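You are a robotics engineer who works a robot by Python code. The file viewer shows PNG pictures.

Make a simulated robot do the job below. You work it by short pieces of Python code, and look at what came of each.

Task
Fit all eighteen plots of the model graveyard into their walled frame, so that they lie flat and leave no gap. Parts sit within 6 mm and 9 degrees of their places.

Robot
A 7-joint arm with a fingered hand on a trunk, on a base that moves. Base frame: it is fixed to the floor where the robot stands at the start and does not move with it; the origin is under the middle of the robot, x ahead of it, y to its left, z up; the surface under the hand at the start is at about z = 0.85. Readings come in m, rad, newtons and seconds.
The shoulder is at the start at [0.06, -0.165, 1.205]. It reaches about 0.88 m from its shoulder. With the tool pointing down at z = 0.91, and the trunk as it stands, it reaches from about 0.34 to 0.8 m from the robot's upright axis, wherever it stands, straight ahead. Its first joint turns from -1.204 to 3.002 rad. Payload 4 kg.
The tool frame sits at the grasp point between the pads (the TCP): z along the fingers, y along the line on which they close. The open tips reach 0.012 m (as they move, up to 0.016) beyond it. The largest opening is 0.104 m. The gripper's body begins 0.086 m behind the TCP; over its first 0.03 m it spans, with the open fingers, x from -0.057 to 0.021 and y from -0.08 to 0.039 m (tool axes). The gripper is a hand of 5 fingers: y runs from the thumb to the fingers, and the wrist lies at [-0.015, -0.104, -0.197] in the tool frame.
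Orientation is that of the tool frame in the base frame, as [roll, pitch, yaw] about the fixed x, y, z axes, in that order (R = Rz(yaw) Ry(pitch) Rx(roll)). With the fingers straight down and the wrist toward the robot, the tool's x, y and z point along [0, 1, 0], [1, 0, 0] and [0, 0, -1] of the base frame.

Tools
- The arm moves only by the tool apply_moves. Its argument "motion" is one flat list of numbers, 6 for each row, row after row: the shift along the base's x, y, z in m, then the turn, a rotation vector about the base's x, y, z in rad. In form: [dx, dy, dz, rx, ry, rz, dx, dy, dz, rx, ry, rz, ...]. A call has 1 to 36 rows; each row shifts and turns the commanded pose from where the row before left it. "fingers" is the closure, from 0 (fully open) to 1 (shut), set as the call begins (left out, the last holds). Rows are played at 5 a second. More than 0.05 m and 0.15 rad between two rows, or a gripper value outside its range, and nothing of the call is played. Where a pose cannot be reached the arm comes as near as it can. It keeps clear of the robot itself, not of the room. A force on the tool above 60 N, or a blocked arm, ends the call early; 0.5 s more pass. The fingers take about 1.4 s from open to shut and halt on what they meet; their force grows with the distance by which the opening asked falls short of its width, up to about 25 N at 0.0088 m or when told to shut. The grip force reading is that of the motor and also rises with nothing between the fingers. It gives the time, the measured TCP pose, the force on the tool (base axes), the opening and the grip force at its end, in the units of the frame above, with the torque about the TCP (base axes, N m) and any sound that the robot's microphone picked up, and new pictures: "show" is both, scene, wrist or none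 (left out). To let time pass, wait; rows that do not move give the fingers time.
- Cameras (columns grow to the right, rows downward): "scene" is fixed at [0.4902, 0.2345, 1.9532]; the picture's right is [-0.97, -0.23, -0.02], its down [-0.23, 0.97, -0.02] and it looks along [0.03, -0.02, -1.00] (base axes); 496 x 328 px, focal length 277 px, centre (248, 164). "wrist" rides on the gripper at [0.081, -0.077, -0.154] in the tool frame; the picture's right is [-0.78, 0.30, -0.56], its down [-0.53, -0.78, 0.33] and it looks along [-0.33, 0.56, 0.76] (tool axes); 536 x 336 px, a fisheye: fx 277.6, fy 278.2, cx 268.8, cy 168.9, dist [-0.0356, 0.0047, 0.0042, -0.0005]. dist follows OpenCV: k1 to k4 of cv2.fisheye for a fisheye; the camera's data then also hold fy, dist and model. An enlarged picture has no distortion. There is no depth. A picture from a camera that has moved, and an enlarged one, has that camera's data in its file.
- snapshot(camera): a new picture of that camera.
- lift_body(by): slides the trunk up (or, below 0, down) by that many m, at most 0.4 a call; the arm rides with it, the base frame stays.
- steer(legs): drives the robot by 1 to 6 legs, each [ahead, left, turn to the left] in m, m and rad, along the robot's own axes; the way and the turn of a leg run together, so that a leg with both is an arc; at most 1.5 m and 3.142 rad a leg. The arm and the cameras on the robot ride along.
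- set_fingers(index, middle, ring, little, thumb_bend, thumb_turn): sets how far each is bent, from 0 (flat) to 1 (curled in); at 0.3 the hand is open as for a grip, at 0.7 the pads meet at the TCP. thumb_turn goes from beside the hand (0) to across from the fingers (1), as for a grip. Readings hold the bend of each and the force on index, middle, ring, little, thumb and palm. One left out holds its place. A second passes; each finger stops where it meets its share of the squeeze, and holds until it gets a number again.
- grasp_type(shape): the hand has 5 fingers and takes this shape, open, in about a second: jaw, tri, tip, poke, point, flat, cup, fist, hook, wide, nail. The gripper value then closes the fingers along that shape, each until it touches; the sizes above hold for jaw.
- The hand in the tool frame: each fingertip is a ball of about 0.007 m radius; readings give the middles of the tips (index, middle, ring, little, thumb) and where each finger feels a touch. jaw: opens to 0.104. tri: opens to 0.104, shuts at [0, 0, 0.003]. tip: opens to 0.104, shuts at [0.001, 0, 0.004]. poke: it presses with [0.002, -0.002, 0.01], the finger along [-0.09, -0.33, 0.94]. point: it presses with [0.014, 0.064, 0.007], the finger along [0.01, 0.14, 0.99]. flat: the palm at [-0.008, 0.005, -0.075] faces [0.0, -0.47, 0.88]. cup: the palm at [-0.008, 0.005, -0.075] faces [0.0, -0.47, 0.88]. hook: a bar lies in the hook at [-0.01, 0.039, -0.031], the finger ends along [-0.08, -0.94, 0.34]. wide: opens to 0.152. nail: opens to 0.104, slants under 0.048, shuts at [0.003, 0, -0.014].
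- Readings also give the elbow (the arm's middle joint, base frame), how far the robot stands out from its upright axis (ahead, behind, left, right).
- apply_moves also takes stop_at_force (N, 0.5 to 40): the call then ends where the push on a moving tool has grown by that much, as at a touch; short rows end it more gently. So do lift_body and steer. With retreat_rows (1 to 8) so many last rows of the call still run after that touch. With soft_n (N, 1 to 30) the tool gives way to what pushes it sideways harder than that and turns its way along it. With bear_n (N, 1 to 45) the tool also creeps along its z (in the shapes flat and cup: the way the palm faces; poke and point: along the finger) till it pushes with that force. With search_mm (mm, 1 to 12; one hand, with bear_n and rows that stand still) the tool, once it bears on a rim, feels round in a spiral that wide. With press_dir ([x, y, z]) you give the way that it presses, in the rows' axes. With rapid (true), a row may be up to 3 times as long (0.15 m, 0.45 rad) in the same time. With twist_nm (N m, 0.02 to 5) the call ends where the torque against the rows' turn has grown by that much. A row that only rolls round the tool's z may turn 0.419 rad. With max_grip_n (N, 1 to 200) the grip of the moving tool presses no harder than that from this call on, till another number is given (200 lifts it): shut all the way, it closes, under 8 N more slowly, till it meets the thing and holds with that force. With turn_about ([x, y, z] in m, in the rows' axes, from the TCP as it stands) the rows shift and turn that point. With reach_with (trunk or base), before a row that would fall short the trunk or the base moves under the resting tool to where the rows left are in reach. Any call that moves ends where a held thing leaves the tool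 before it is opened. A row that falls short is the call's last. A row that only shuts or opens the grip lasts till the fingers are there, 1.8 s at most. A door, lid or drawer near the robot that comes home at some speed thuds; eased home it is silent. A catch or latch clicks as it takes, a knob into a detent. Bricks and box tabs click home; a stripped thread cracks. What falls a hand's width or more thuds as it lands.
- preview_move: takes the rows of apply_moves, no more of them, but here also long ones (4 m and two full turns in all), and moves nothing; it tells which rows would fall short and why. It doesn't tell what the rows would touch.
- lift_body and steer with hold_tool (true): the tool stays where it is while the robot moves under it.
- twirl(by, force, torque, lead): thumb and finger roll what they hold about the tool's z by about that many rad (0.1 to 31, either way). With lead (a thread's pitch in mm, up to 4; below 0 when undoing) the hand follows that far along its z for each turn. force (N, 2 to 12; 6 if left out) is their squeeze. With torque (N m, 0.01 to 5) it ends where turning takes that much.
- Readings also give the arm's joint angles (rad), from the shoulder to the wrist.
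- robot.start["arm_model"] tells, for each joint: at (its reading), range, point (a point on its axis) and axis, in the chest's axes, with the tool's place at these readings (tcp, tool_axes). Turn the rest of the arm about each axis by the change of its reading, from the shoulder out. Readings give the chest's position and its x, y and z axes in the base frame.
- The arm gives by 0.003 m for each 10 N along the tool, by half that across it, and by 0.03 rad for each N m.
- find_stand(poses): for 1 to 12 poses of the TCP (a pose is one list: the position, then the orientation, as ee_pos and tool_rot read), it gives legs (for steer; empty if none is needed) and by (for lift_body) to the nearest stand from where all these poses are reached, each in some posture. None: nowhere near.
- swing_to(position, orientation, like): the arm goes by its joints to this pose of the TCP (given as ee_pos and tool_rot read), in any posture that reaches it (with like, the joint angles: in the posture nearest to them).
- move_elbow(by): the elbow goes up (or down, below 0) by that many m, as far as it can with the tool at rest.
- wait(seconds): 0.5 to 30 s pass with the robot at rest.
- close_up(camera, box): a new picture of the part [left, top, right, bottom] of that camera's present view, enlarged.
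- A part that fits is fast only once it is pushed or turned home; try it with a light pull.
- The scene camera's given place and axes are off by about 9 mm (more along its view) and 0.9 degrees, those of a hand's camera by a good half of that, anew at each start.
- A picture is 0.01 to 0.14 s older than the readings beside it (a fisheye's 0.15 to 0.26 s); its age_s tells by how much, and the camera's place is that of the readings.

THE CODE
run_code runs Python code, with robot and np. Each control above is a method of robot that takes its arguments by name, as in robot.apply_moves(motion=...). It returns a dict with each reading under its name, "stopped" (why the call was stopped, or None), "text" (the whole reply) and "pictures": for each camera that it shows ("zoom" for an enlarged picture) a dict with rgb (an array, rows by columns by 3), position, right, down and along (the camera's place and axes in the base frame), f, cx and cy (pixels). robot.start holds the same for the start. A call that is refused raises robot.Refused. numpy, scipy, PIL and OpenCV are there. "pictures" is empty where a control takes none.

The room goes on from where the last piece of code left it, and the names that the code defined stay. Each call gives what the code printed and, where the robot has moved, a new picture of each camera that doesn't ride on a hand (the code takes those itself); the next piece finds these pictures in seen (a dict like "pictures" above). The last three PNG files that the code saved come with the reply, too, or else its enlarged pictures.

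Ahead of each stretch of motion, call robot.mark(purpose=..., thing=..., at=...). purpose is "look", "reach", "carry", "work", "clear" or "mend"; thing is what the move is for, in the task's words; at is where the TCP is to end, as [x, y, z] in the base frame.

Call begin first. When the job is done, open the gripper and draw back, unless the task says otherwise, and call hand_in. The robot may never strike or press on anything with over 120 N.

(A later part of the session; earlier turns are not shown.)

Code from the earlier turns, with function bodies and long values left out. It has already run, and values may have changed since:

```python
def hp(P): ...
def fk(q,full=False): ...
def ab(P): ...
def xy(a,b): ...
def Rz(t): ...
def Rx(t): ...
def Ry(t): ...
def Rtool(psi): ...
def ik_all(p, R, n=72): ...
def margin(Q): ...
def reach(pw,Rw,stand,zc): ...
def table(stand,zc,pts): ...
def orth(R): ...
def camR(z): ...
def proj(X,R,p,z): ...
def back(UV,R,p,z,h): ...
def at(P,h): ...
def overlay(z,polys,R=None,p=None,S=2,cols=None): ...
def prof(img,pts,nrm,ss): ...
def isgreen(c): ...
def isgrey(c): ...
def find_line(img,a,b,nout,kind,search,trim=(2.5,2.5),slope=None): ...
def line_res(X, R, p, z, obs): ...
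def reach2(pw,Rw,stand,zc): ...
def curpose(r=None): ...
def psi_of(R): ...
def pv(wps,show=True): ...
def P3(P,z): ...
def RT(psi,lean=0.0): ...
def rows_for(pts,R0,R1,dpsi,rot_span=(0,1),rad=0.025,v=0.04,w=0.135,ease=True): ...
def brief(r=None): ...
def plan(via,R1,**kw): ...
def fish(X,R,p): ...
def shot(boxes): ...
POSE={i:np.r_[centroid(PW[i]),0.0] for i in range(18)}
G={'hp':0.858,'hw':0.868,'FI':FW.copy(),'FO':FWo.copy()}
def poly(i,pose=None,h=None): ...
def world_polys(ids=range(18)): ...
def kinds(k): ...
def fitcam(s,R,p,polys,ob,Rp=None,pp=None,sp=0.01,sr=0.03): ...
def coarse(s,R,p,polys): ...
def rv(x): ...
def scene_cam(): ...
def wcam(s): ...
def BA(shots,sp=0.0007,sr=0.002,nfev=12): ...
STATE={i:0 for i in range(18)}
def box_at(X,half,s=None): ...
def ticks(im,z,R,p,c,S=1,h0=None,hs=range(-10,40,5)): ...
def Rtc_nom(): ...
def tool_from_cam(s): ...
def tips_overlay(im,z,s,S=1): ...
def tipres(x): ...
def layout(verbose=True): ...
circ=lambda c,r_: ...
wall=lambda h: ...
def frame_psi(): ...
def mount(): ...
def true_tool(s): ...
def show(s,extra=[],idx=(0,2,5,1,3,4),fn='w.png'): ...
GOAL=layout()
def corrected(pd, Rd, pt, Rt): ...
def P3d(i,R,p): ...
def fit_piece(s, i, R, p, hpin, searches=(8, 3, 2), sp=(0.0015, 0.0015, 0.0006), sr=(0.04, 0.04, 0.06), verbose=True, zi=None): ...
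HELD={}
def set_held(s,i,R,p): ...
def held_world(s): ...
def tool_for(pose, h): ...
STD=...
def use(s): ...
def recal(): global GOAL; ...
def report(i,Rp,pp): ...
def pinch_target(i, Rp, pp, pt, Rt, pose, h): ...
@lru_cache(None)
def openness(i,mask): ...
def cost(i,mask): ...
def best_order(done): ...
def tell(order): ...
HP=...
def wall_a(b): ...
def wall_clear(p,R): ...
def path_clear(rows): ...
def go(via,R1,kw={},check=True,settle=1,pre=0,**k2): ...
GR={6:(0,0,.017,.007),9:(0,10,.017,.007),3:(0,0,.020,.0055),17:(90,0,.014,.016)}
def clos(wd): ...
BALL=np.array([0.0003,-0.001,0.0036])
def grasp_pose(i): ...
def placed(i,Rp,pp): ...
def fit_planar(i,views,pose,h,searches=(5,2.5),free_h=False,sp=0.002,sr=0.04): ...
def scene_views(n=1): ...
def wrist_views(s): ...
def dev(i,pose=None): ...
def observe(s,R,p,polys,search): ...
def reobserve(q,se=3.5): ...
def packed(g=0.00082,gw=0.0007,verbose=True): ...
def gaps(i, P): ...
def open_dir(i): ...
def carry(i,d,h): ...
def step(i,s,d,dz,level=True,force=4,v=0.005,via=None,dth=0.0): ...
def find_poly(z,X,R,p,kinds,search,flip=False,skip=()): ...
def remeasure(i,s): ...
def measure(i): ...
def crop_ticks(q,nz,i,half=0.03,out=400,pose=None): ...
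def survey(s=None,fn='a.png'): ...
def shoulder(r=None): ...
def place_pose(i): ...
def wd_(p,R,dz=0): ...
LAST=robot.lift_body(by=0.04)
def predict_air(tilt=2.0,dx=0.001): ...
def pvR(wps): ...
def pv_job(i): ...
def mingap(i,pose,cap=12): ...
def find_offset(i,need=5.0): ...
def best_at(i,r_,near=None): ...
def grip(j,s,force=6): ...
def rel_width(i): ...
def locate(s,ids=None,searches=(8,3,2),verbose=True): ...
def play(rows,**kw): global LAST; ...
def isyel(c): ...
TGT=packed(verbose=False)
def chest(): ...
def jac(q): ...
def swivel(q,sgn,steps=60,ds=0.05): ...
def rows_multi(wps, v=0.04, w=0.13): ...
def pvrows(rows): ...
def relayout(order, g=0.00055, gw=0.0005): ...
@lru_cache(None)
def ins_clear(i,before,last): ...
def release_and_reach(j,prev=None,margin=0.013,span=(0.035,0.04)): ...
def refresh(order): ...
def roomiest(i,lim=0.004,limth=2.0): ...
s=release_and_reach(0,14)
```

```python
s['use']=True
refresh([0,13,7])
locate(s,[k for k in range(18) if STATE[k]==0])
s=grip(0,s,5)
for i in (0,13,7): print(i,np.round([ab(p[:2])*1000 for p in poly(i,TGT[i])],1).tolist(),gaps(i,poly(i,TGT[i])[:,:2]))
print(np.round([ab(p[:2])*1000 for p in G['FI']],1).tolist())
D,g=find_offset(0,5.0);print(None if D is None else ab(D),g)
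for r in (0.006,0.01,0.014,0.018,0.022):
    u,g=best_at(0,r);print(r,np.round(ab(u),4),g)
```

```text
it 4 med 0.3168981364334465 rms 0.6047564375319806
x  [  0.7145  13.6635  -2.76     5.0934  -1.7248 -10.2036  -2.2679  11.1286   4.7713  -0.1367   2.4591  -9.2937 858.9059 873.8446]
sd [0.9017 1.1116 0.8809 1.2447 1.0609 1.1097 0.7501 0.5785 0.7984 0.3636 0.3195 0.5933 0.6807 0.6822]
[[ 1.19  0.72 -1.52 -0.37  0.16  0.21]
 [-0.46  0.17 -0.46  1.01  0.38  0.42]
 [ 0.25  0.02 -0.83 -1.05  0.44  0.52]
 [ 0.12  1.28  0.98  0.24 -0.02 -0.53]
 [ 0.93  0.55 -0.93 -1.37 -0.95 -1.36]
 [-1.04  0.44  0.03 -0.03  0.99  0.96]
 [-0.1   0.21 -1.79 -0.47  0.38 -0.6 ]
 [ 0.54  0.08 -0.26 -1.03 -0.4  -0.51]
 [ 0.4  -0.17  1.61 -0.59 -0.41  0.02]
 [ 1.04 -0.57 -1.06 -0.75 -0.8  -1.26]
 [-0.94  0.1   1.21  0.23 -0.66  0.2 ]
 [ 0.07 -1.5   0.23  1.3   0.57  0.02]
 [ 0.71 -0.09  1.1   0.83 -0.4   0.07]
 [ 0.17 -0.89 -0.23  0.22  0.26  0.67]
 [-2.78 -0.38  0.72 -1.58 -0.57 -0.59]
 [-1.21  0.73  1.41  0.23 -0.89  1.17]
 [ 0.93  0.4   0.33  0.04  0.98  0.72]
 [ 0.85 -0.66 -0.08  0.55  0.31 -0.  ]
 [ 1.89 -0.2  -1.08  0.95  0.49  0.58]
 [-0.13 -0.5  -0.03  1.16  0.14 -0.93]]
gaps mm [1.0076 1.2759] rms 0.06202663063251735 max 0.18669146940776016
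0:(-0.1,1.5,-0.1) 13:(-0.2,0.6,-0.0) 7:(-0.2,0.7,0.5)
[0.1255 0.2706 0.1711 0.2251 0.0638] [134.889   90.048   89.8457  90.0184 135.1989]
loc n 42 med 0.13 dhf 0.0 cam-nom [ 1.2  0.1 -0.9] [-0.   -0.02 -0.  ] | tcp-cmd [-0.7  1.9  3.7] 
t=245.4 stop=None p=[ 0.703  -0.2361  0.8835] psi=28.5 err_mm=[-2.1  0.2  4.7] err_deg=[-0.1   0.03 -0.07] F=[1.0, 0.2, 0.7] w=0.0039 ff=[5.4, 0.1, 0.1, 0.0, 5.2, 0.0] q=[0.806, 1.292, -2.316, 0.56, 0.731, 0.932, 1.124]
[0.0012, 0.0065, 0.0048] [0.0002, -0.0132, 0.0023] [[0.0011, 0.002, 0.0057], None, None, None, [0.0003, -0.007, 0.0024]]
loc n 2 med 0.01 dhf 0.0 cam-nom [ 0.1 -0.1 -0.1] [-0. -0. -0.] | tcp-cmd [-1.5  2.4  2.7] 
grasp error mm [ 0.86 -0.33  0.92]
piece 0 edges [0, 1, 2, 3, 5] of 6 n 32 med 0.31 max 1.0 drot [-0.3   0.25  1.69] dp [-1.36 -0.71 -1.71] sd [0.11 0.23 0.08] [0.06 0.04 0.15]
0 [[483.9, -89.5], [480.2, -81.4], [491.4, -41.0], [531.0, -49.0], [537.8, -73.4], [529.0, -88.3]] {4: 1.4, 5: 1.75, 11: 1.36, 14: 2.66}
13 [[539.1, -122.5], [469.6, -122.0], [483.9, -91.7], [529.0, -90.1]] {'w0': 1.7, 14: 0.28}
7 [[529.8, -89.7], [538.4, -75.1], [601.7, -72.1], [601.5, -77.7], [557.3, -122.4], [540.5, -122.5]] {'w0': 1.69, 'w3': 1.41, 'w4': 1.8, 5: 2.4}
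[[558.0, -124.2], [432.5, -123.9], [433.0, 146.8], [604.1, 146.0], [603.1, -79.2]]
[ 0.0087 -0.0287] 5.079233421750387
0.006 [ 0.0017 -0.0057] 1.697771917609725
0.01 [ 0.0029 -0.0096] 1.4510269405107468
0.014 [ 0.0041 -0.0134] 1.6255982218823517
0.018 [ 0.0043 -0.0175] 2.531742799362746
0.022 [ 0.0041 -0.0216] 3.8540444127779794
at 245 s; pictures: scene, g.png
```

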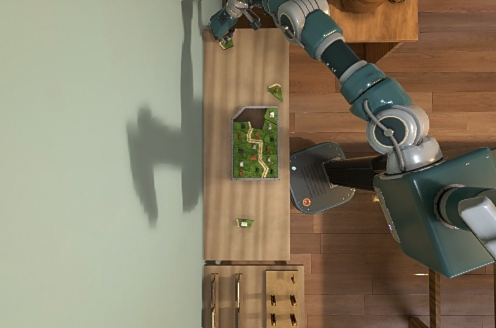

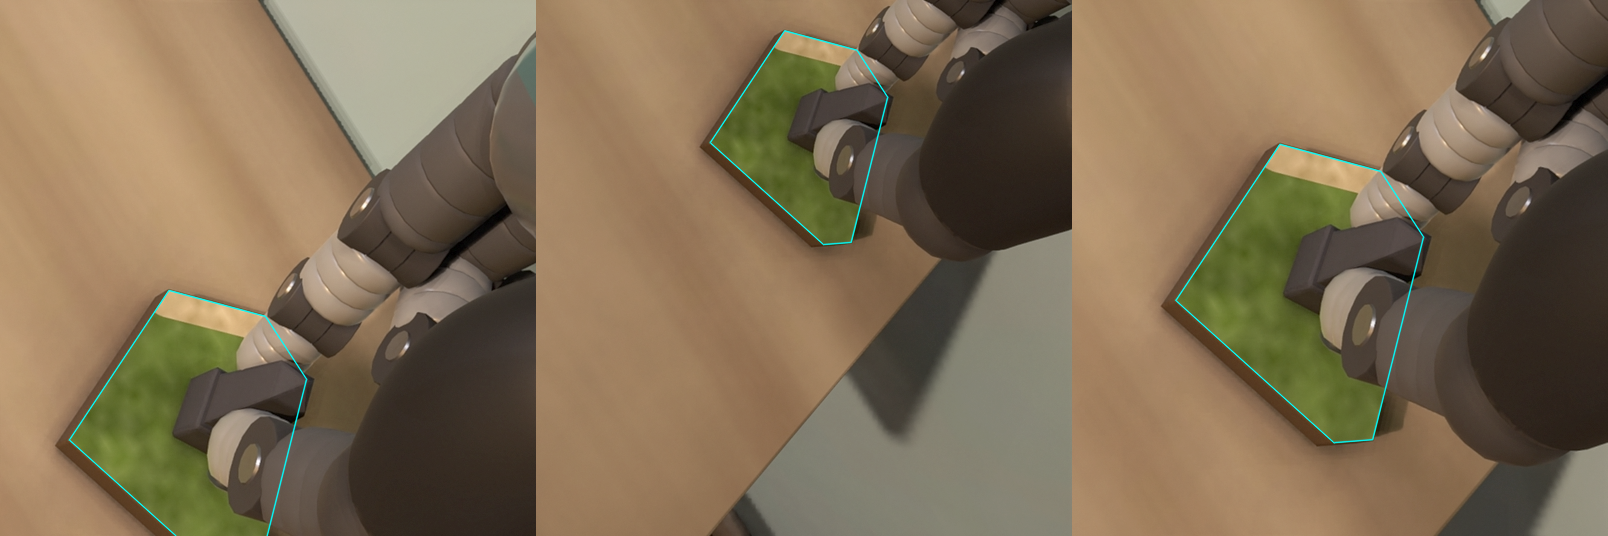

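```python
print({k:(np.round(v,4) if not isinstance(v,int) else v) for k,v in HELD.items()})
print(HELD['p']+HELD['R']@np.array([0,0,HELD['hpin']]),BALL)
D,dth=roomiest(0,lim=0.007)
D2,dth2=roomiest(0,lim=0.004)
import re
print([l for l in LAST['text'].split('\n')][:12])
```

```text
{'i': 0, 'R': array([[-0.6454,  0.7639,  0.0017],
       [ 0.7639,  0.6453,  0.0068],
       [ 0.0041,  0.0057, -1.    ]]), 'p': array([-0.0002, -0.0023,  0.0244]), 'hpin': np.float64(0.0191)}
[-0.0002 -0.0022  0.0053] [ 0.0003 -0.001   0.0036]
roomiest [ 0.5  -2.43] 0.58 {4: 3.6, 5: 2.08, 11: 2.32, 14: 2.11}
roomiest [ 0.5  -2.44] 0.58 {4: 3.61, 5: 2.08, 11: 2.32, 14: 2.11}
['time: 245.4', 'ee_pos: [0.703, -0.2361, 0.8835]', 'tool_rot: [-3.14, 0.001, 2.298]', 'contact_force: [1.0, 0.2, 0.7]', 'mean force: [0.11, -0.03, 0.26]', 'moment: [0.01, 0.01, -0.03]', 'width: 0.0039', 'grip_force: 4.7', 'shape: tip', 'bend: [0.67, 0.97, 0.99, 1.0, 0.66, 1.0]', 'finger forces: [5.4, 0.1, 0.1, 0.0, 5.2, 0.0]', 'fingertips: [[0.0012, 0.0065, 0.0048], [-0.0089, -0.0027, -0.0539], [-0.0259, -0.0077, -0.061], [-0.0357, -0.0083, -0.066], [0.0002, -0.0132, 0.0023]]']
at 245 s; pictures: none, as the robot has not moved
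```

```python
predict_air(1.0,0.0005)
s=carry(0,D,G['hf']+0.0125)
```

```text
planned gap 1.9597449323185967
[15 rows, wall 39] t=249.3 stop=None p=[0.5123 0.0488 0.906 ] psi=-1.9 err_mm=[-0.8  2.4  1. ] err_deg=[ 0.18  0.08 -0.02] F=[0.3, 0.8, -0.3] w=0.0031 ff=[4.9, 0.0, 0.1, 0.0, 4.9, 0.1] q=[1.098, 1.564, -2.239, 2.204, -0.257, -0.894, 2.091]
loc n 380 med 0.48 dhf -0.07 cam-nom [-0.3  2.1  1. ] [ 0.16 -0.02  0.11] | tcp-cmd [0.1 5.  3.9] 1:(0.1,0.2,0.3) 2:(-0.3,0.5,-0.3) 3:(0.2,0.6,0.1) 4:(-0.2,0.4,1.0) 5:(0.3,0.9,-0.2) 6:(-0.3,0.5,-0.6) 8:(-0.1,0.8,-0.1) 9:(-0.5,-0.4,0.1) 10:(-0.8,0.7,0.0) 11:(-0.5,0.4,-1.6) 12:(0.4,0.8,-0.4) 14:(-0.7,-1.5,0.1) 15:(0.6,-0.1,0.6) 16:(0.2,0.6,-0.1) 17:(0.2,0.3,-0.2)
piece 0 edges [0, 1, 2, 3, 5] of 6 n 32 med 0.38 max 2.4 drot [-0.92  2.    0.3 ] dp [-0.07 -0.56 -1.07] sd [0.19 0.17 0.09] [0.05 0.05 0.15]
plot 0 vs target: a,b mm [-0.02  0.71] z 12.33 lowest 11.26 rot deg [-0.67  2.04  0.39] gaps {4: 0.54, 5: 1.44, 11: 0.73, 14: 2.85}
at 249 s; pictures: scene, w.png
```

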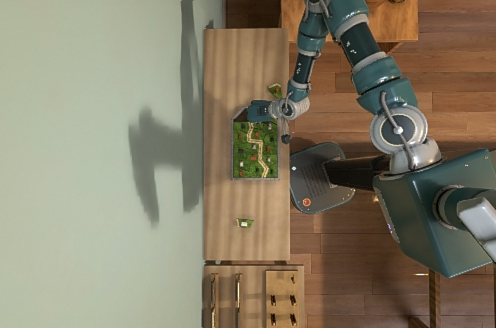

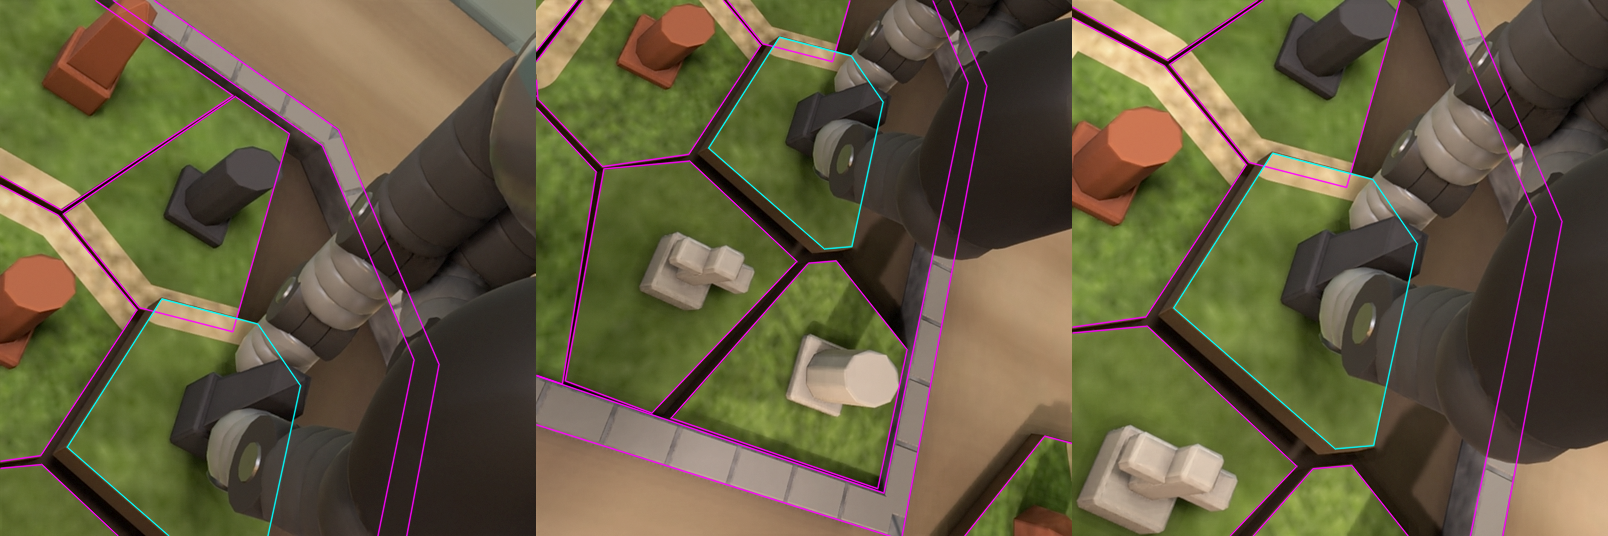

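```python
s=step(0,s,D,0.0015,level=True,force=3,dth=dth,via=np.r_[0,0,0.0088])
```

```text
[6 rows, wall 165] t=250.7 stop=None p=[0.5118 0.045  0.8957] psi=-1.8 err_mm=[-1.6  1.8  1.5] err_deg=[ 0.04  0.29 -0.09] F=[0.2, 1.3, -0.2] w=0.0031 ff=[4.9, 0.0, 0.1, 0.0, 5.0, 0.0] q=[1.059, 1.529, -2.262, 2.171, -0.36, -0.925, 2.192]
mean F [0.12, -0.11, -0.57]
loc n 356 med 0.45 dhf -0.18 cam-nom [-0.   0.3  0.2] [ 0.16  0.04 -0.01] | tcp-cmd [-0.   3.2  2.6] 1:(0.0,0.1,0.3) 2:(-0.4,0.4,-0.4) 3:(0.3,0.4,-0.2) 4:(-0.4,0.4,1.0) 5:(0.0,0.9,-0.3) 6:(-0.2,0.4,-0.6) 8:(-0.2,0.8,-0.2) 9:(-0.5,-0.3,0.1) 10:(-0.9,0.7,-0.0) 11:(-0.7,0.4,-1.6) 12:(0.2,0.7,-0.6) 14:(-0.9,-1.5,0.0) 15:(0.5,-0.1,0.6) 16:(0.2,0.5,-0.0) 17:(0.1,0.2,-0.4)
piece 0 edges [0, 1, 2, 3, 5] of 6 n 28 med 0.54 max 2.3 drot [ 0.14  0.28 -0.01] dp [-0.34  0.25  0.77] sd [0.23 0.22 0.12] [0.07 0.05 0.16]
plot 0 vs target: a,b mm [-0.5  -3.77] z 0.96 lowest 0.73 rot deg [0.02 0.43 0.36] gaps {4: 4.94, 5: 2.84, 11: 1.76, 14: 0.73}
at 251 s; pictures: scene, w.png
```

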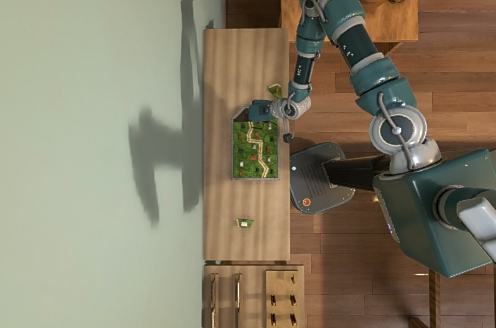

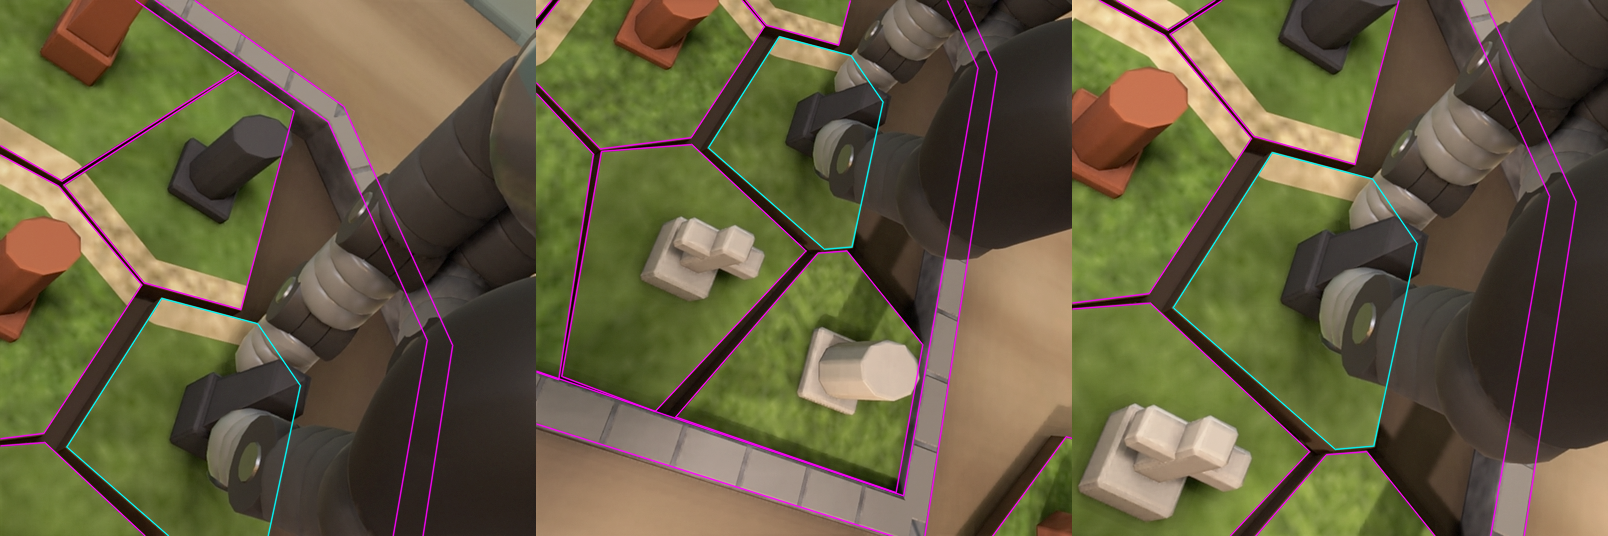

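```python
s=step(0,s,xy(-0.0002,0.0010),-0.0003,level=False,v=0.003,force=3,dth=0.3,via=np.r_[xy(0,-0.001),0.0012])
```

```text
[6 rows, wall 166] t=252.1 stop=None p=[0.5115 0.0475 0.8945] psi=-1.8 err_mm=[-1.  -0.4  1.5] err_deg=[ 0.04  0.29 -0.03] F=[-1.7, -0.4, -0.6] w=0.0031 ff=[4.9, 0.0, 0.1, 0.0, 4.9, 0.0] q=[1.058, 1.517, -2.262, 2.173, -0.356, -0.937, 2.196]
mean F [0.04, 0.24, -0.14]
loc n 368 med 0.47 dhf -0.15 cam-nom [-0.6  0.2 -0. ] [ 0.15  0.05 -0.03] | tcp-cmd [-0.1  1.7  2.7] 1:(-0.0,0.1,0.3) 2:(-0.4,0.3,-0.4) 3:(0.3,0.4,-0.3) 4:(-0.4,0.3,0.9) 5:(-0.1,0.8,-0.3) 6:(-0.2,0.4,-0.7) 8:(-0.2,0.7,-0.2) 9:(-0.5,-0.3,0.2) 10:(-1.0,0.7,-0.1) 11:(-0.8,0.4,-1.6) 12:(0.2,0.6,-0.6) 14:(-1.0,-1.5,0.1) 15:(0.5,-0.2,0.5) 16:(0.2,0.5,-0.0) 17:(0.1,0.1,-0.4)
piece 0 edges [0, 1, 2, 3, 5] of 6 n 24 med 0.51 max 1.7 drot [ 0.01 -0.01  0.12] dp [-0.1   0.13  0.19] sd [0.31 0.24 0.17] [0.07 0.08 0.17]
plot 0 vs target: a,b mm [-0.86 -0.29] z 0.06 lowest -0.15 rot deg [0.05 0.41 0.46] gaps {4: 1.56, 5: 2.1, 11: 0.4, 14: 1.92}
at 252 s; pictures: scene, w.png
```

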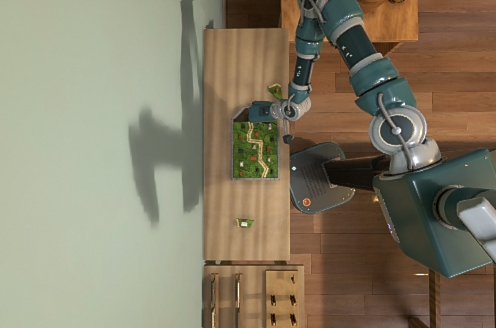

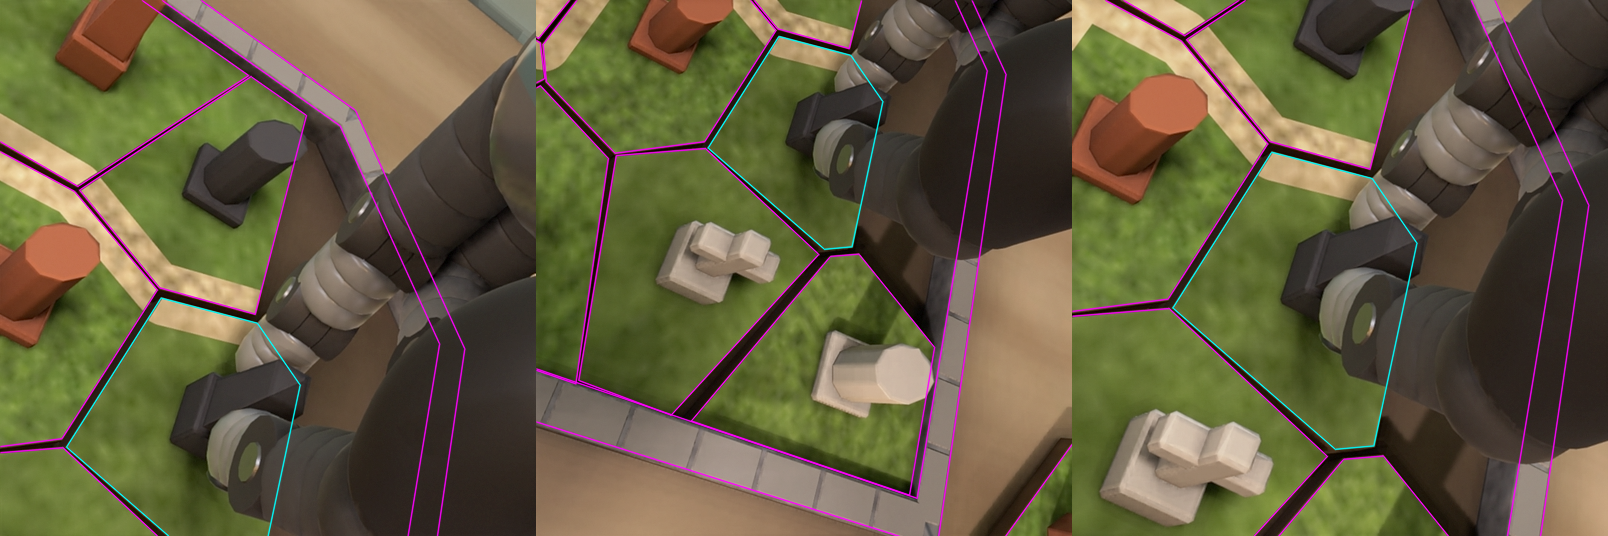

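```python
placed(0,s['Rp'],s['pp']);P0=POSE[0].copy();T13=TGT[13].copy();T7=TGT[7].copy()
for d in ((0,0),(0.0004,0.001)):
    POSE[0]=P0+np.r_[xy(*d),0]
    print('--',d,gaps(0,poly(0,POSE[0])[:,:2]))
    d13,t13=roomiest(13)
    TGT.update(relayout([13,7]));print(gaps(13,poly(13,TGT[13])[:,:2]))
    sv=POSE[13].copy();POSE[13]=TGT[13].copy();STATE[13]=1
    roomiest(7)
    POSE[13]=sv;STATE[13]=0;TGT[13]=T13.copy();TGT[7]=T7.copy()
POSE[0]=P0
```

```text
-- (0, 0) {4: 1.56, 5: 2.1, 11: 0.4, 14: 1.92}
roomiest [ 3.99 -0.08] 0.22 {'w0': 1.76, 0: 1.77, 14: 4.57}
{'w0': 1.68, 0: 1.65, 14: 0.45}
roomiest [0.39 0.33] 0.32 {'w0': 1.95, 'w3': 1.5, 'w4': 2.05, 0: 1.76, 5: 1.73, 13: 1.53}
-- (0.0004, 0.001) {4: 0.5, 5: 1.43, 11: 0.51, 14: 2.7}
roomiest [3.97 0.42] 0.22 {'w0': 2.26, 0: 2.25, 14: 4.34}
{'w0': 2.13, 0: 2.14, 14: 0.41}
roomiest [0.29 0.53] 0.06 {'w0': 2.33, 'w3': 1.38, 'w4': 2.33, 0: 1.75, 5: 1.61, 13: 1.39}
at 252 s; pictures: none, as the robot has not moved
```

```python
print(STD); print(s.keys())
o=robot.snapshot(camera='wrist');im=o['pictures']['wrist']['rgb']
from PIL import Image
Image.fromarray(im).resize((1608,1008),Image.LANCZOS).save('a.png')
```

```text
[[50, 0, 210, 160], [40, 160, 210, 330], [170, 0, 330, 160], [170, 176, 330, 336], [190, 150, 320, 280], [130, 100, 270, 240], [195, 110, 335, 250]]
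dict_keys(['zs', 'r', 'R', 'p', 'Re', 'pe', 'ob', 'state', 'WP', 'cmd', 'Rp', 'pp', 'pt', 'Rt'])
at 252 s; pictures: a.png
```

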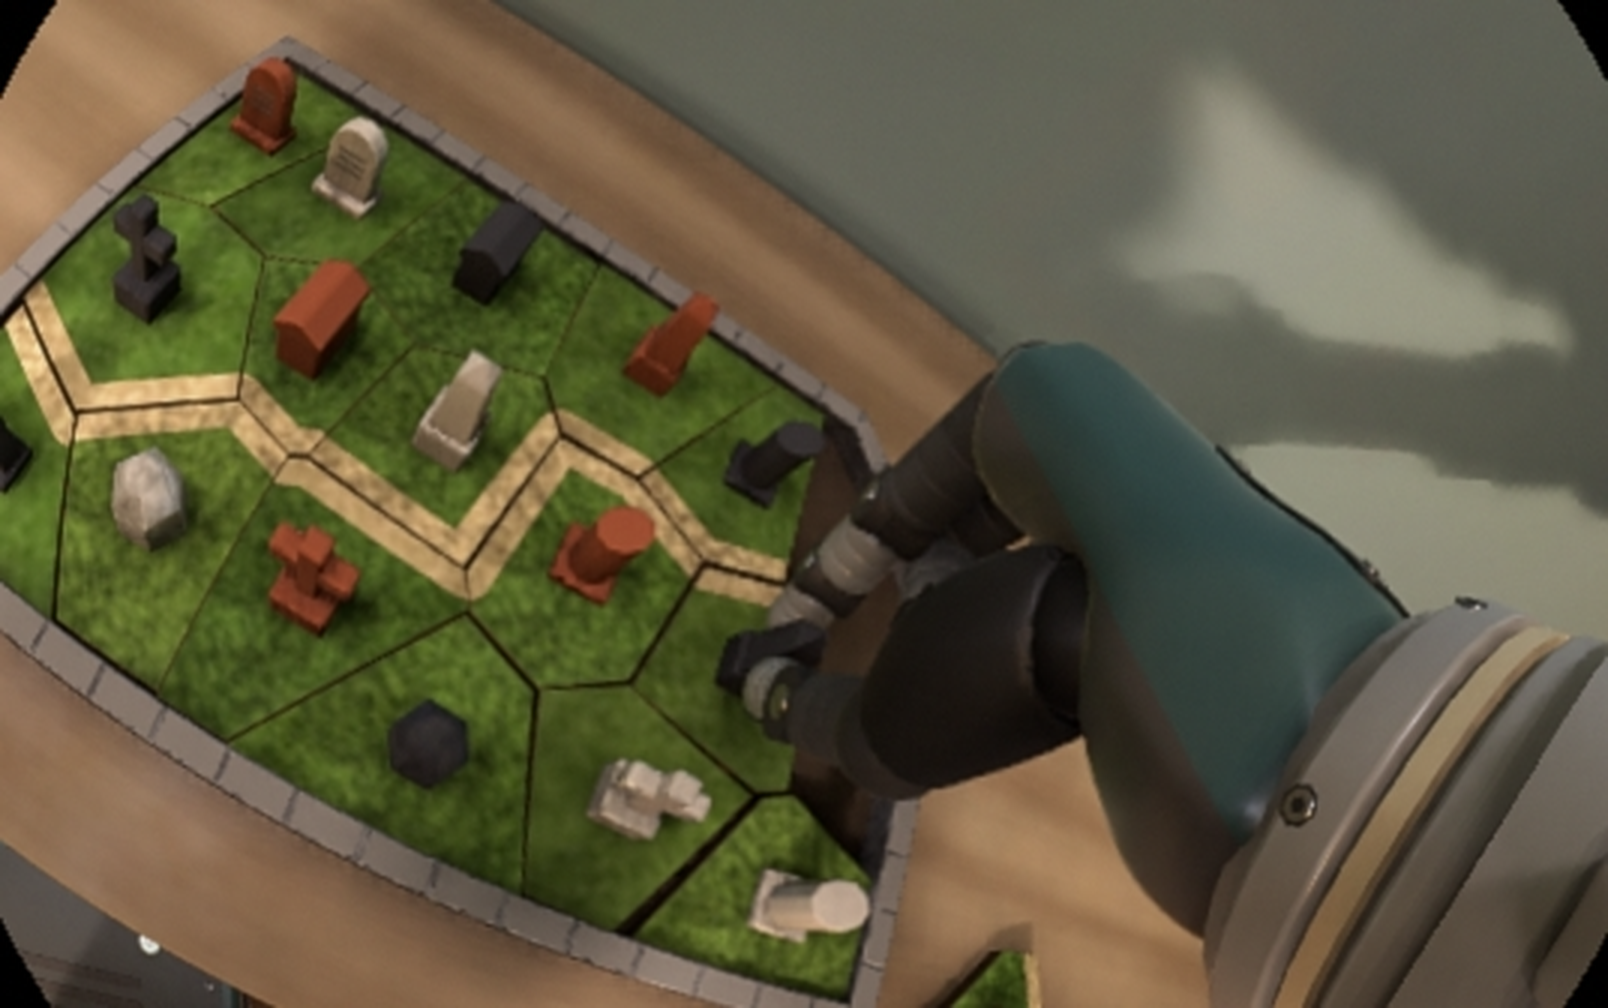

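```python
import cv2
pic=o['pictures']['wrist'];K=np.array([[277.6,0,268.8],[0,278.2,168.9],[0,0,1]]);Dd=np.array([-0.0356,0.0047,0.0042,-0.0005])
Rc_=s['Re'];pc_=s['pe'];Rt_=s['Rt'];pt_=s['pt']
print(Rt_.T@(pc_-pt_),np.round(Rt_.T@Rc_,2))
def rayt(u,v):
    x=cv2.fisheye.undistortPoints(np.array([[[u/3-0.33,v/3-0.33]]],float),K,Dd)[0,0];d=Rt_.T@(Rc_@np.r_[x,1]);return Rt_.T@(pc_-pt_),d/np.linalg.norm(d)
def atx(u,v,x):
    c,d=rayt(u,v);return np.round((c+d*(x-c[0])/d[0])*1000,1)
print('thumb pin',atx(780,704,0.008),'thumb tip',atx(768,685,0.0))
print('thumb mid centre',atx(830,715,0.0),'elbow centre',atx(890,735,0.0),'outer',atx(900,797,0.0),atx(830,762,0.0),atx(780,740,0))
print('index pins',atx(812,565,0.008),atx(871,492,0.009),'outer',atx(800,560,0.001),atx(865,485,0.001),atx(985,375,0.001))
for i in (0,5,14,11,13,7): print(i,np.round(ab((POSE if STATE[i]==1 else TGT)[i][:2])*1000,1))
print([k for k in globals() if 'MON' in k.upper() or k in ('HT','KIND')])
print(HP)
```

```text
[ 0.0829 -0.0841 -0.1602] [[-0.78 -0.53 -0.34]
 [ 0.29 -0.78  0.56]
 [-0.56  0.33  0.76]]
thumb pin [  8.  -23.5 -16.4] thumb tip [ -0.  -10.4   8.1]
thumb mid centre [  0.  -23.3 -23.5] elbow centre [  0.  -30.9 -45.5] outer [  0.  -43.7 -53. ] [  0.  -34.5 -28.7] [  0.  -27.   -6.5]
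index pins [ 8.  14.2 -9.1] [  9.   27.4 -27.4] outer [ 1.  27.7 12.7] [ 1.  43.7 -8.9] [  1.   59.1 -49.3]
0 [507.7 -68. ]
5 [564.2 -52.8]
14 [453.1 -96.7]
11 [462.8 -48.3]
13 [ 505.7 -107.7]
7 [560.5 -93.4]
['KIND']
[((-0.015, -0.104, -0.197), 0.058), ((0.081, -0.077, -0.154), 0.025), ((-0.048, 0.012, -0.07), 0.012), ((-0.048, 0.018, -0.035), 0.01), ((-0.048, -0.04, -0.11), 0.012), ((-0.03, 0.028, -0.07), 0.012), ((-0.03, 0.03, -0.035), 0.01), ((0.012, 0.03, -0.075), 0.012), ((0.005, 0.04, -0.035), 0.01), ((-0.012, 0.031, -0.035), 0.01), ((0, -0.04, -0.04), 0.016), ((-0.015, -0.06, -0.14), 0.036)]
at 252 s; pictures: none, as the robot has not moved
```

```python
print(pv_job(13))
s=release_and_reach(13,0);show(s,idx=(6,3,4));survey()
```

```text
6 rows: every row is in reach
released at 0.0224
[16 rows, wall 112] t=256.9 stop=None p=[0.4724 0.4434 0.8732] psi=-6.3 err_mm=[-1.8  1.7  1.2] err_deg=[ 0.08 -0.2   0.14] F=[0.6, -0.2, 0.5] w=0.032 ff=[0.0, 0.0, 0.0, 0.0, 0.1, 0.0] q=[1.019, 0.365, -1.838, 1.689, 0.372, -1.517, 2.093]
loc n 24 med 0.17 dhf 0.0 cam-nom [ 0.9  1.2 -0.5] [ 0.01 -0.    0.05] | tcp-cmd [-0.4  2.9  1.6] 1:(-0.0,0.1,0.3) 2:(-0.4,0.3,-0.4) 3:(0.3,0.4,-0.3) 4:(-0.4,0.3,0.9) 5:(-0.1,0.8,-0.3) 6:(-0.2,0.4,-0.7) 8:(-0.2,0.7,-0.2) 9:(-0.5,-0.3,0.2) 10:(-1.0,0.7,-0.1) 11:(-0.8,0.4,-1.6) 12:(0.2,0.6,-0.6) 14:(-1.0,-1.5,0.1) 15:(0.5,-0.2,0.5) 16:(0.2,0.5,-0.0) 17:(0.1,0.1,-0.4)
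grasp error in tool axes mm [ 1.71 -0.79 -0.63]
survey vs target 0:(-1.2,-0.4,-0.3)? 1:(-0.5,-0.4,-0.4)? 2:(-0.7,0.1,-0.4)? 3:(0.2,1.8,3.6)? 4:(-0.4,0.3,0.9)? 5:(0.1,0.9,-0.3)? 6:(-0.7,1.2,-0.8)? 8:(-0.2,0.7,-0.2)? 9:(-1.3,-0.7,-0.1)? 10:(-1.0,0.7,-0.1)? 11:(-1.0,0.0,0.3)? 12:(0.6,1.4,-0.7)? 14:(-1.0,-2.0,1.0) 15:(0.6,0.0,-0.3)? 16:(0.2,0.5,-0.0)? 17:(1.2,0.6,-1.1)
at 257 s; pictures: scene, w.png, a.png
```

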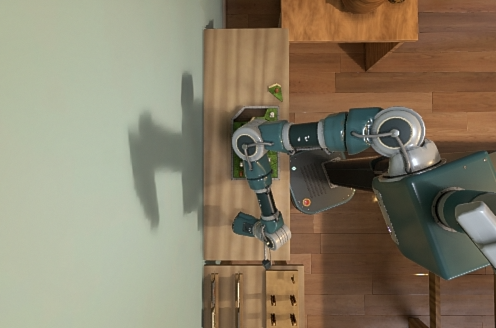

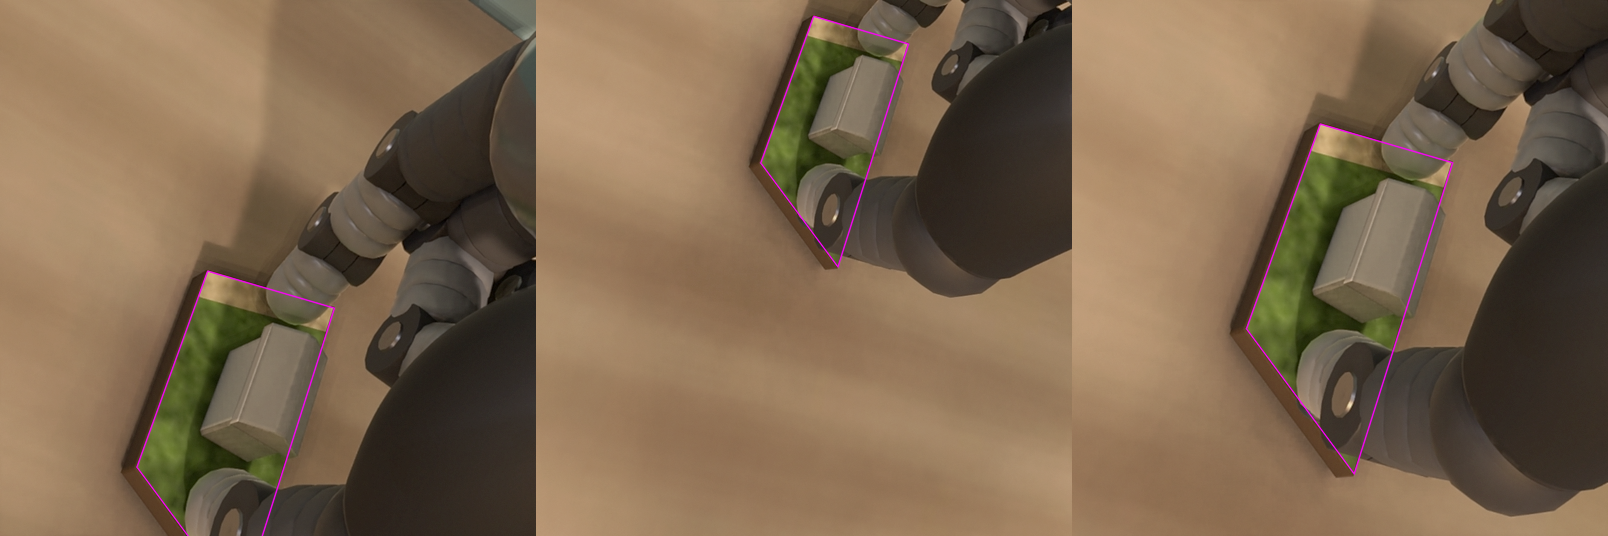

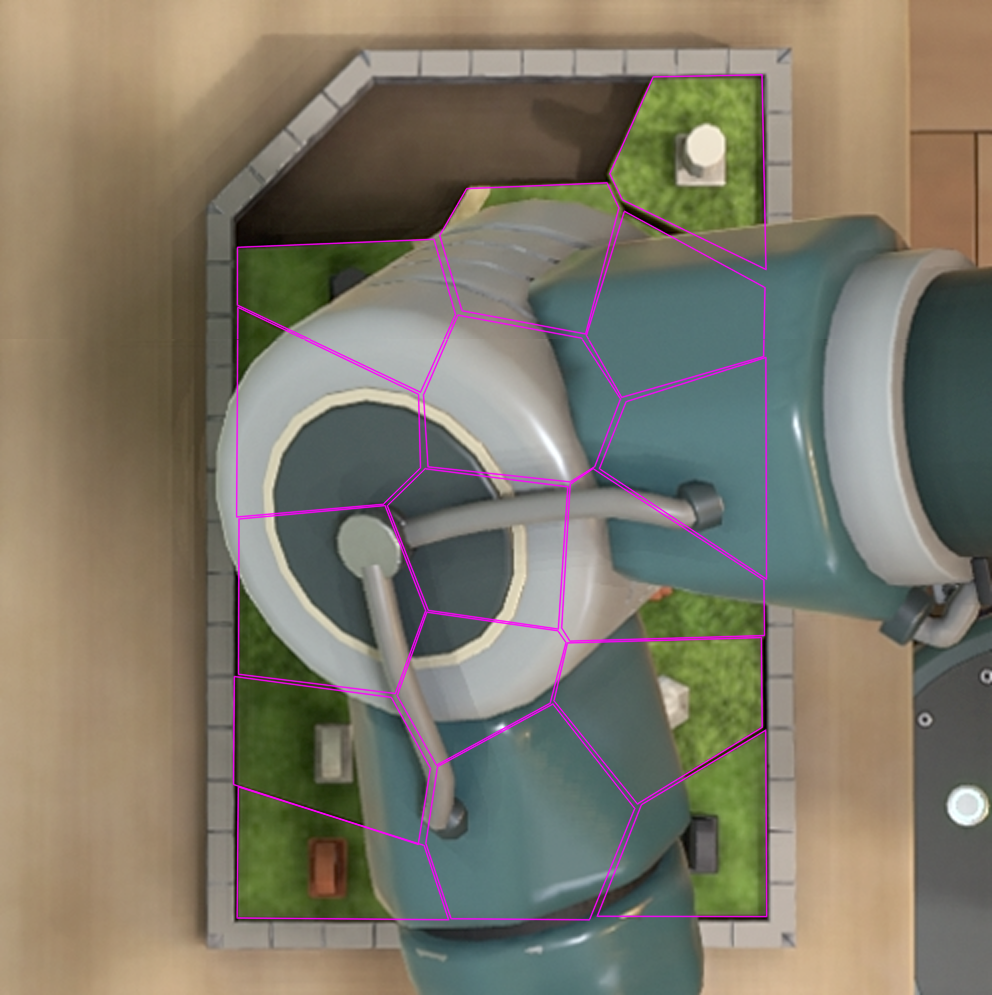

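```python
s['use']=True
import io,contextlib
with contextlib.redirect_stdout(io.StringIO()) as f: refresh([13,7])
print('\n'.join(f.getvalue().split('\n')[-4:]))
locate(s,[k for k in range(18) if STATE[k]==0])
s=grip(13,s,7)
print(gaps(13,poly(13,TGT[13])[:,:2]));D,dth=roomiest(13,lim=0.005)
print(HELD['p']+HELD['R']@np.array([0,0,HELD['hpin']]),HELD['hpin'])
```

```text
gaps mm [1.0073 1.2766] rms 0.061938462362523705 max 0.18648700526866696
13:(-0.7,0.4,0.3) 7:(-0.6,0.6,0.2)
[0.1255 0.2706 0.1711 0.2251 0.0637] [134.8891  90.0482  89.8453  90.0184 135.199 ]

loc n 24 med 0.15 dhf 0.0 cam-nom [ 0.7  1.1 -0.5] [ 0.01 -0.    0.05] | tcp-cmd [-0.5  2.7  1.7] 
t=258.9 stop=None p=[0.475  0.4406 0.8728] psi=-6.3 err_mm=[-0.2  0.5  1.4] err_deg=[ 0.08 -0.2   0.14] F=[-1.1, -0.6, -0.4] w=0.0157 ff=[7.4, 0.0, 0.0, 0.0, 6.9, 0.1] q=[1.018, 0.37, -1.838, 1.691, 0.37, -1.513, 2.091]
[0.0006, 0.0131, 0.0037] [0.0001, -0.0159, 0.0028] [[0.0011, 0.0091, 0.003], None, None, None, [-0.0001, -0.0125, 0.0004]]
numpy/_core/fromnumeric.py:3860: RuntimeWarning: Mean of empty slice.
  return _methods._mean(a, axis=axis, dtype=dtype,
numpy/_core/_methods.py:144: RuntimeWarning: invalid value encountered in scalar divide
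  ret = ret.dtype.type(ret / rcount)
loc n 0 med nan dhf 0.0 cam-nom [0. 0. 0.] [0. 0. 0.] | tcp-cmd [0.8 3.4 2.6] 
grasp error mm [ 0.49  1.41 -0.93]
piece 13 edges [1, 2, 3] of 4 n 24 med 0.24 max 0.9 drot [0.89 0.47 1.03] dp [1.45 0.7  0.15] sd [0.33 0.21 0.13] [0.16 0.14 0.38]
{'w0': 1.59, 0: 1.6, 14: 0.35}
roomiest [5.   0.09] -0.13 {'w0': 1.78, 0: 1.77, 14: 4.8}
[ 0.0003 -0.0009  0.0034] 0.011430321934308596
at 259 s; pictures: scene, g.png
```

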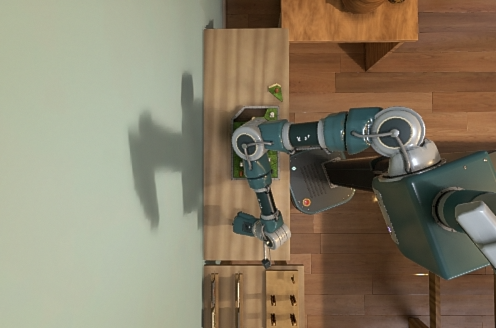

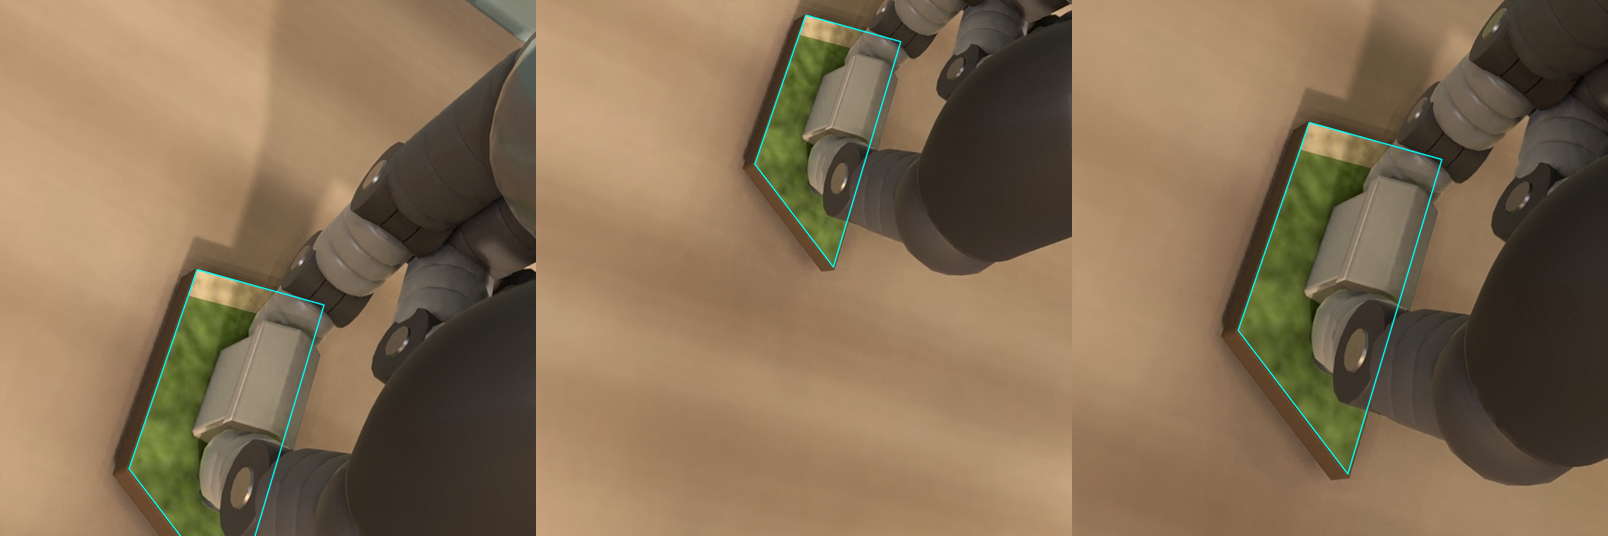

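```python
D,dth=roomiest(13,lim=0.0035)
predict_air(1.0,0.0)
s=carry(13,D,G['hw']+0.0115)
```

```text
roomiest [3.48 0.05] -0.13 {'w0': 1.74, 0: 1.74, 14: 3.43}
planned gap 1.6570238611059718
[17 rows, wall 111] t=262.5 stop=None p=[0.5199 0.0069 0.8993] psi=-0.5 err_mm=[-0.2 -2.6  2. ] err_deg=[-0.22 -0.12  0.27] F=[0.4, -0.2, -0.6] w=0.0157 ff=[6.9, 0.1, 0.1, 0.0, 6.7, 0.0] q=[0.997, 1.635, -2.169, 2.138, -0.344, -0.78, 2.115]
loc n 360 med 0.44 dhf -0.1 cam-nom [0.3 0.  1. ] [ 0.25 -0.1   0.1 ] | tcp-cmd [ 0.7 -0.2  3.1] 0:(-1.8,-0.7,-1.1) 1:(0.0,0.0,0.4) 2:(-0.3,0.4,-0.4) 3:(0.3,0.4,-0.0) 4:(-0.2,0.3,1.0) 5:(0.2,0.9,-0.1) 6:(-0.3,0.3,-0.6) 8:(-0.1,0.7,-0.1) 9:(-0.4,-0.3,0.2) 10:(-0.8,0.7,0.0) 11:(-0.8,0.5,-1.2) 12:(0.4,0.7,-0.4) 14:(-0.8,-1.6,0.1) 15:(0.6,-0.3,0.6) 16:(0.2,0.5,0.2) 17:(0.1,0.1,-0.4)
piece 13 edges [1, 2, 3] of 4 n 24 med 0.16 max 1.1 drot [ 0.31  0.17 -1.9 ] dp [0.46 0.68 0.09] sd [0.37 0.29 0.16] [0.3  0.2  0.61]
plot 13 vs target: a,b mm [ 3.81 -0.78] z 14.45 lowest 14.35 rot deg [ 0.22  0.12 -1.63] gaps {'w0': 0.04, 0: 2.24, 14: 3.54}
at 263 s; pictures: scene, w.png
```

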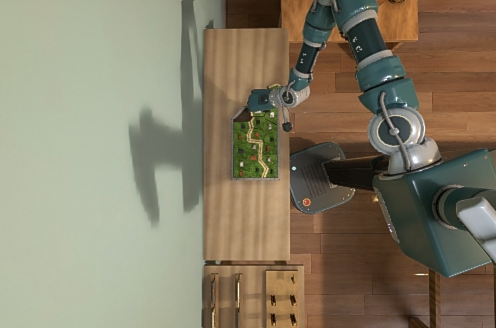

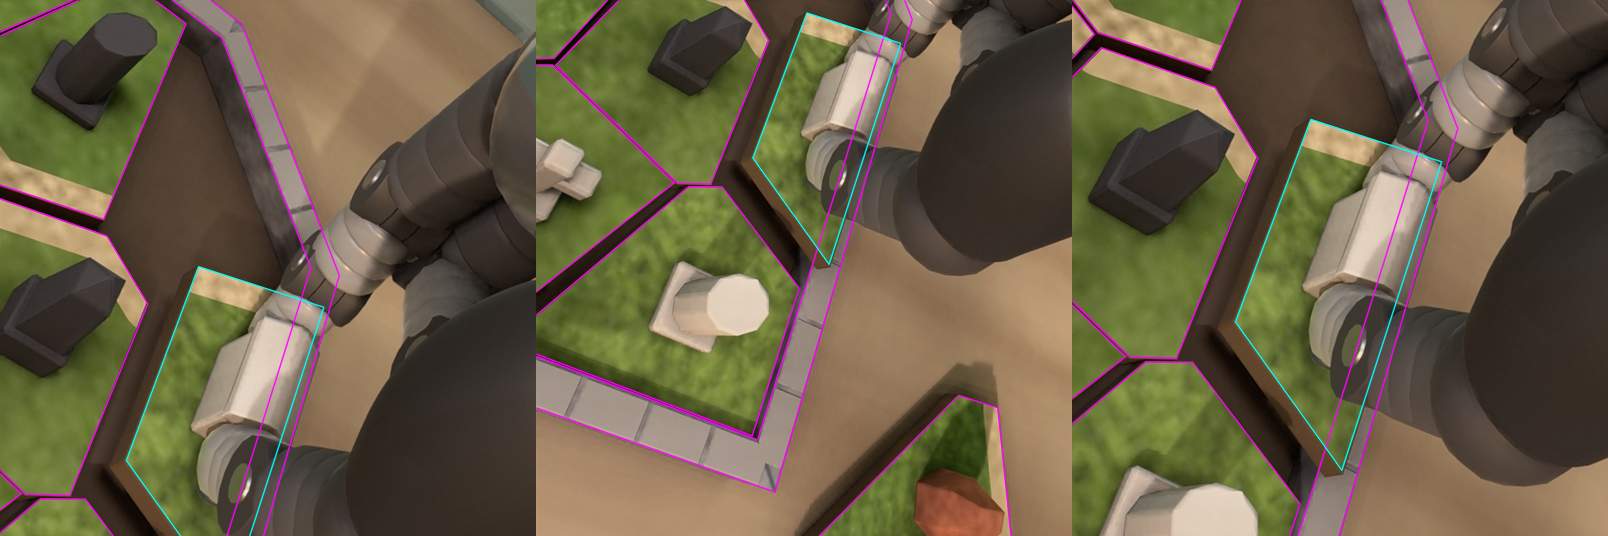

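```python
print(gaps(0,poly(0,POSE[0])[:,:2]),dev(0))
TGT.update(relayout([13,7]));print(dev(13,TGT[13]),gaps(13,poly(13,TGT[13])[:,:2]))
sv=POSE[13].copy();POSE[13]=TGT[13].copy();STATE[13]=1
roomiest(7)
POSE[13]=sv;STATE[13]=-1
D,dth=roomiest(13,lim=0.0035)
s=remeasure(13,s)
```

```text
{4: 1.45, 5: 3.09, 11: 0.5, 14: 0.71} 0:(-1.8,0.9,-1.2)
13:(-0.5,0.3,-0.3) {'w0': 1.31, 0: 1.11, 14: 0.46}
roomiest [0.37 0.77] -0.01 {'w0': 2.64, 'w3': 1.38, 'w4': 2.6, 0: 1.75, 5: 1.62, 13: 1.39}
roomiest [ 3.48 -0.25] 0.44 {'w0': 1.33, 0: 1.32, 14: 3.84}
loc n 362 med 0.43 dhf -0.1 cam-nom [0.2 0.1 1. ] [ 0.24 -0.12  0.11] | tcp-cmd [ 0.7 -0.1  3.1] 0:(-1.8,-0.7,-1.1) 1:(0.0,0.0,0.4) 2:(-0.4,0.4,-0.3) 3:(0.2,0.4,0.0) 4:(-0.3,0.3,1.0) 5:(0.2,0.9,-0.1) 6:(-0.4,0.3,-0.6) 8:(-0.1,0.7,-0.1) 9:(-0.4,-0.3,0.2) 10:(-0.8,0.7,0.0) 11:(-0.8,0.5,-1.2) 12:(0.4,0.7,-0.4) 14:(-0.8,-1.5,0.1) 15:(0.5,-0.3,0.6) 16:(0.1,0.5,0.3) 17:(0.0,0.1,-0.3)
piece 13 edges [1, 2, 3] of 4 n 24 med 0.15 max 1.1 drot [-0.03  0.03 -0.02] dp [-0.04  0.02  0.08] sd [0.37 0.29 0.16] [0.3  0.2  0.61]
plot 13 vs target: a,b mm [ 3.6  -0.64] z 14.52 lowest 14.42 rot deg [ 0.18  0.14 -1.06] gaps {'w0': 0.07, 0: 2.18, 14: 3.5}
at 263 s; pictures: w.png
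```

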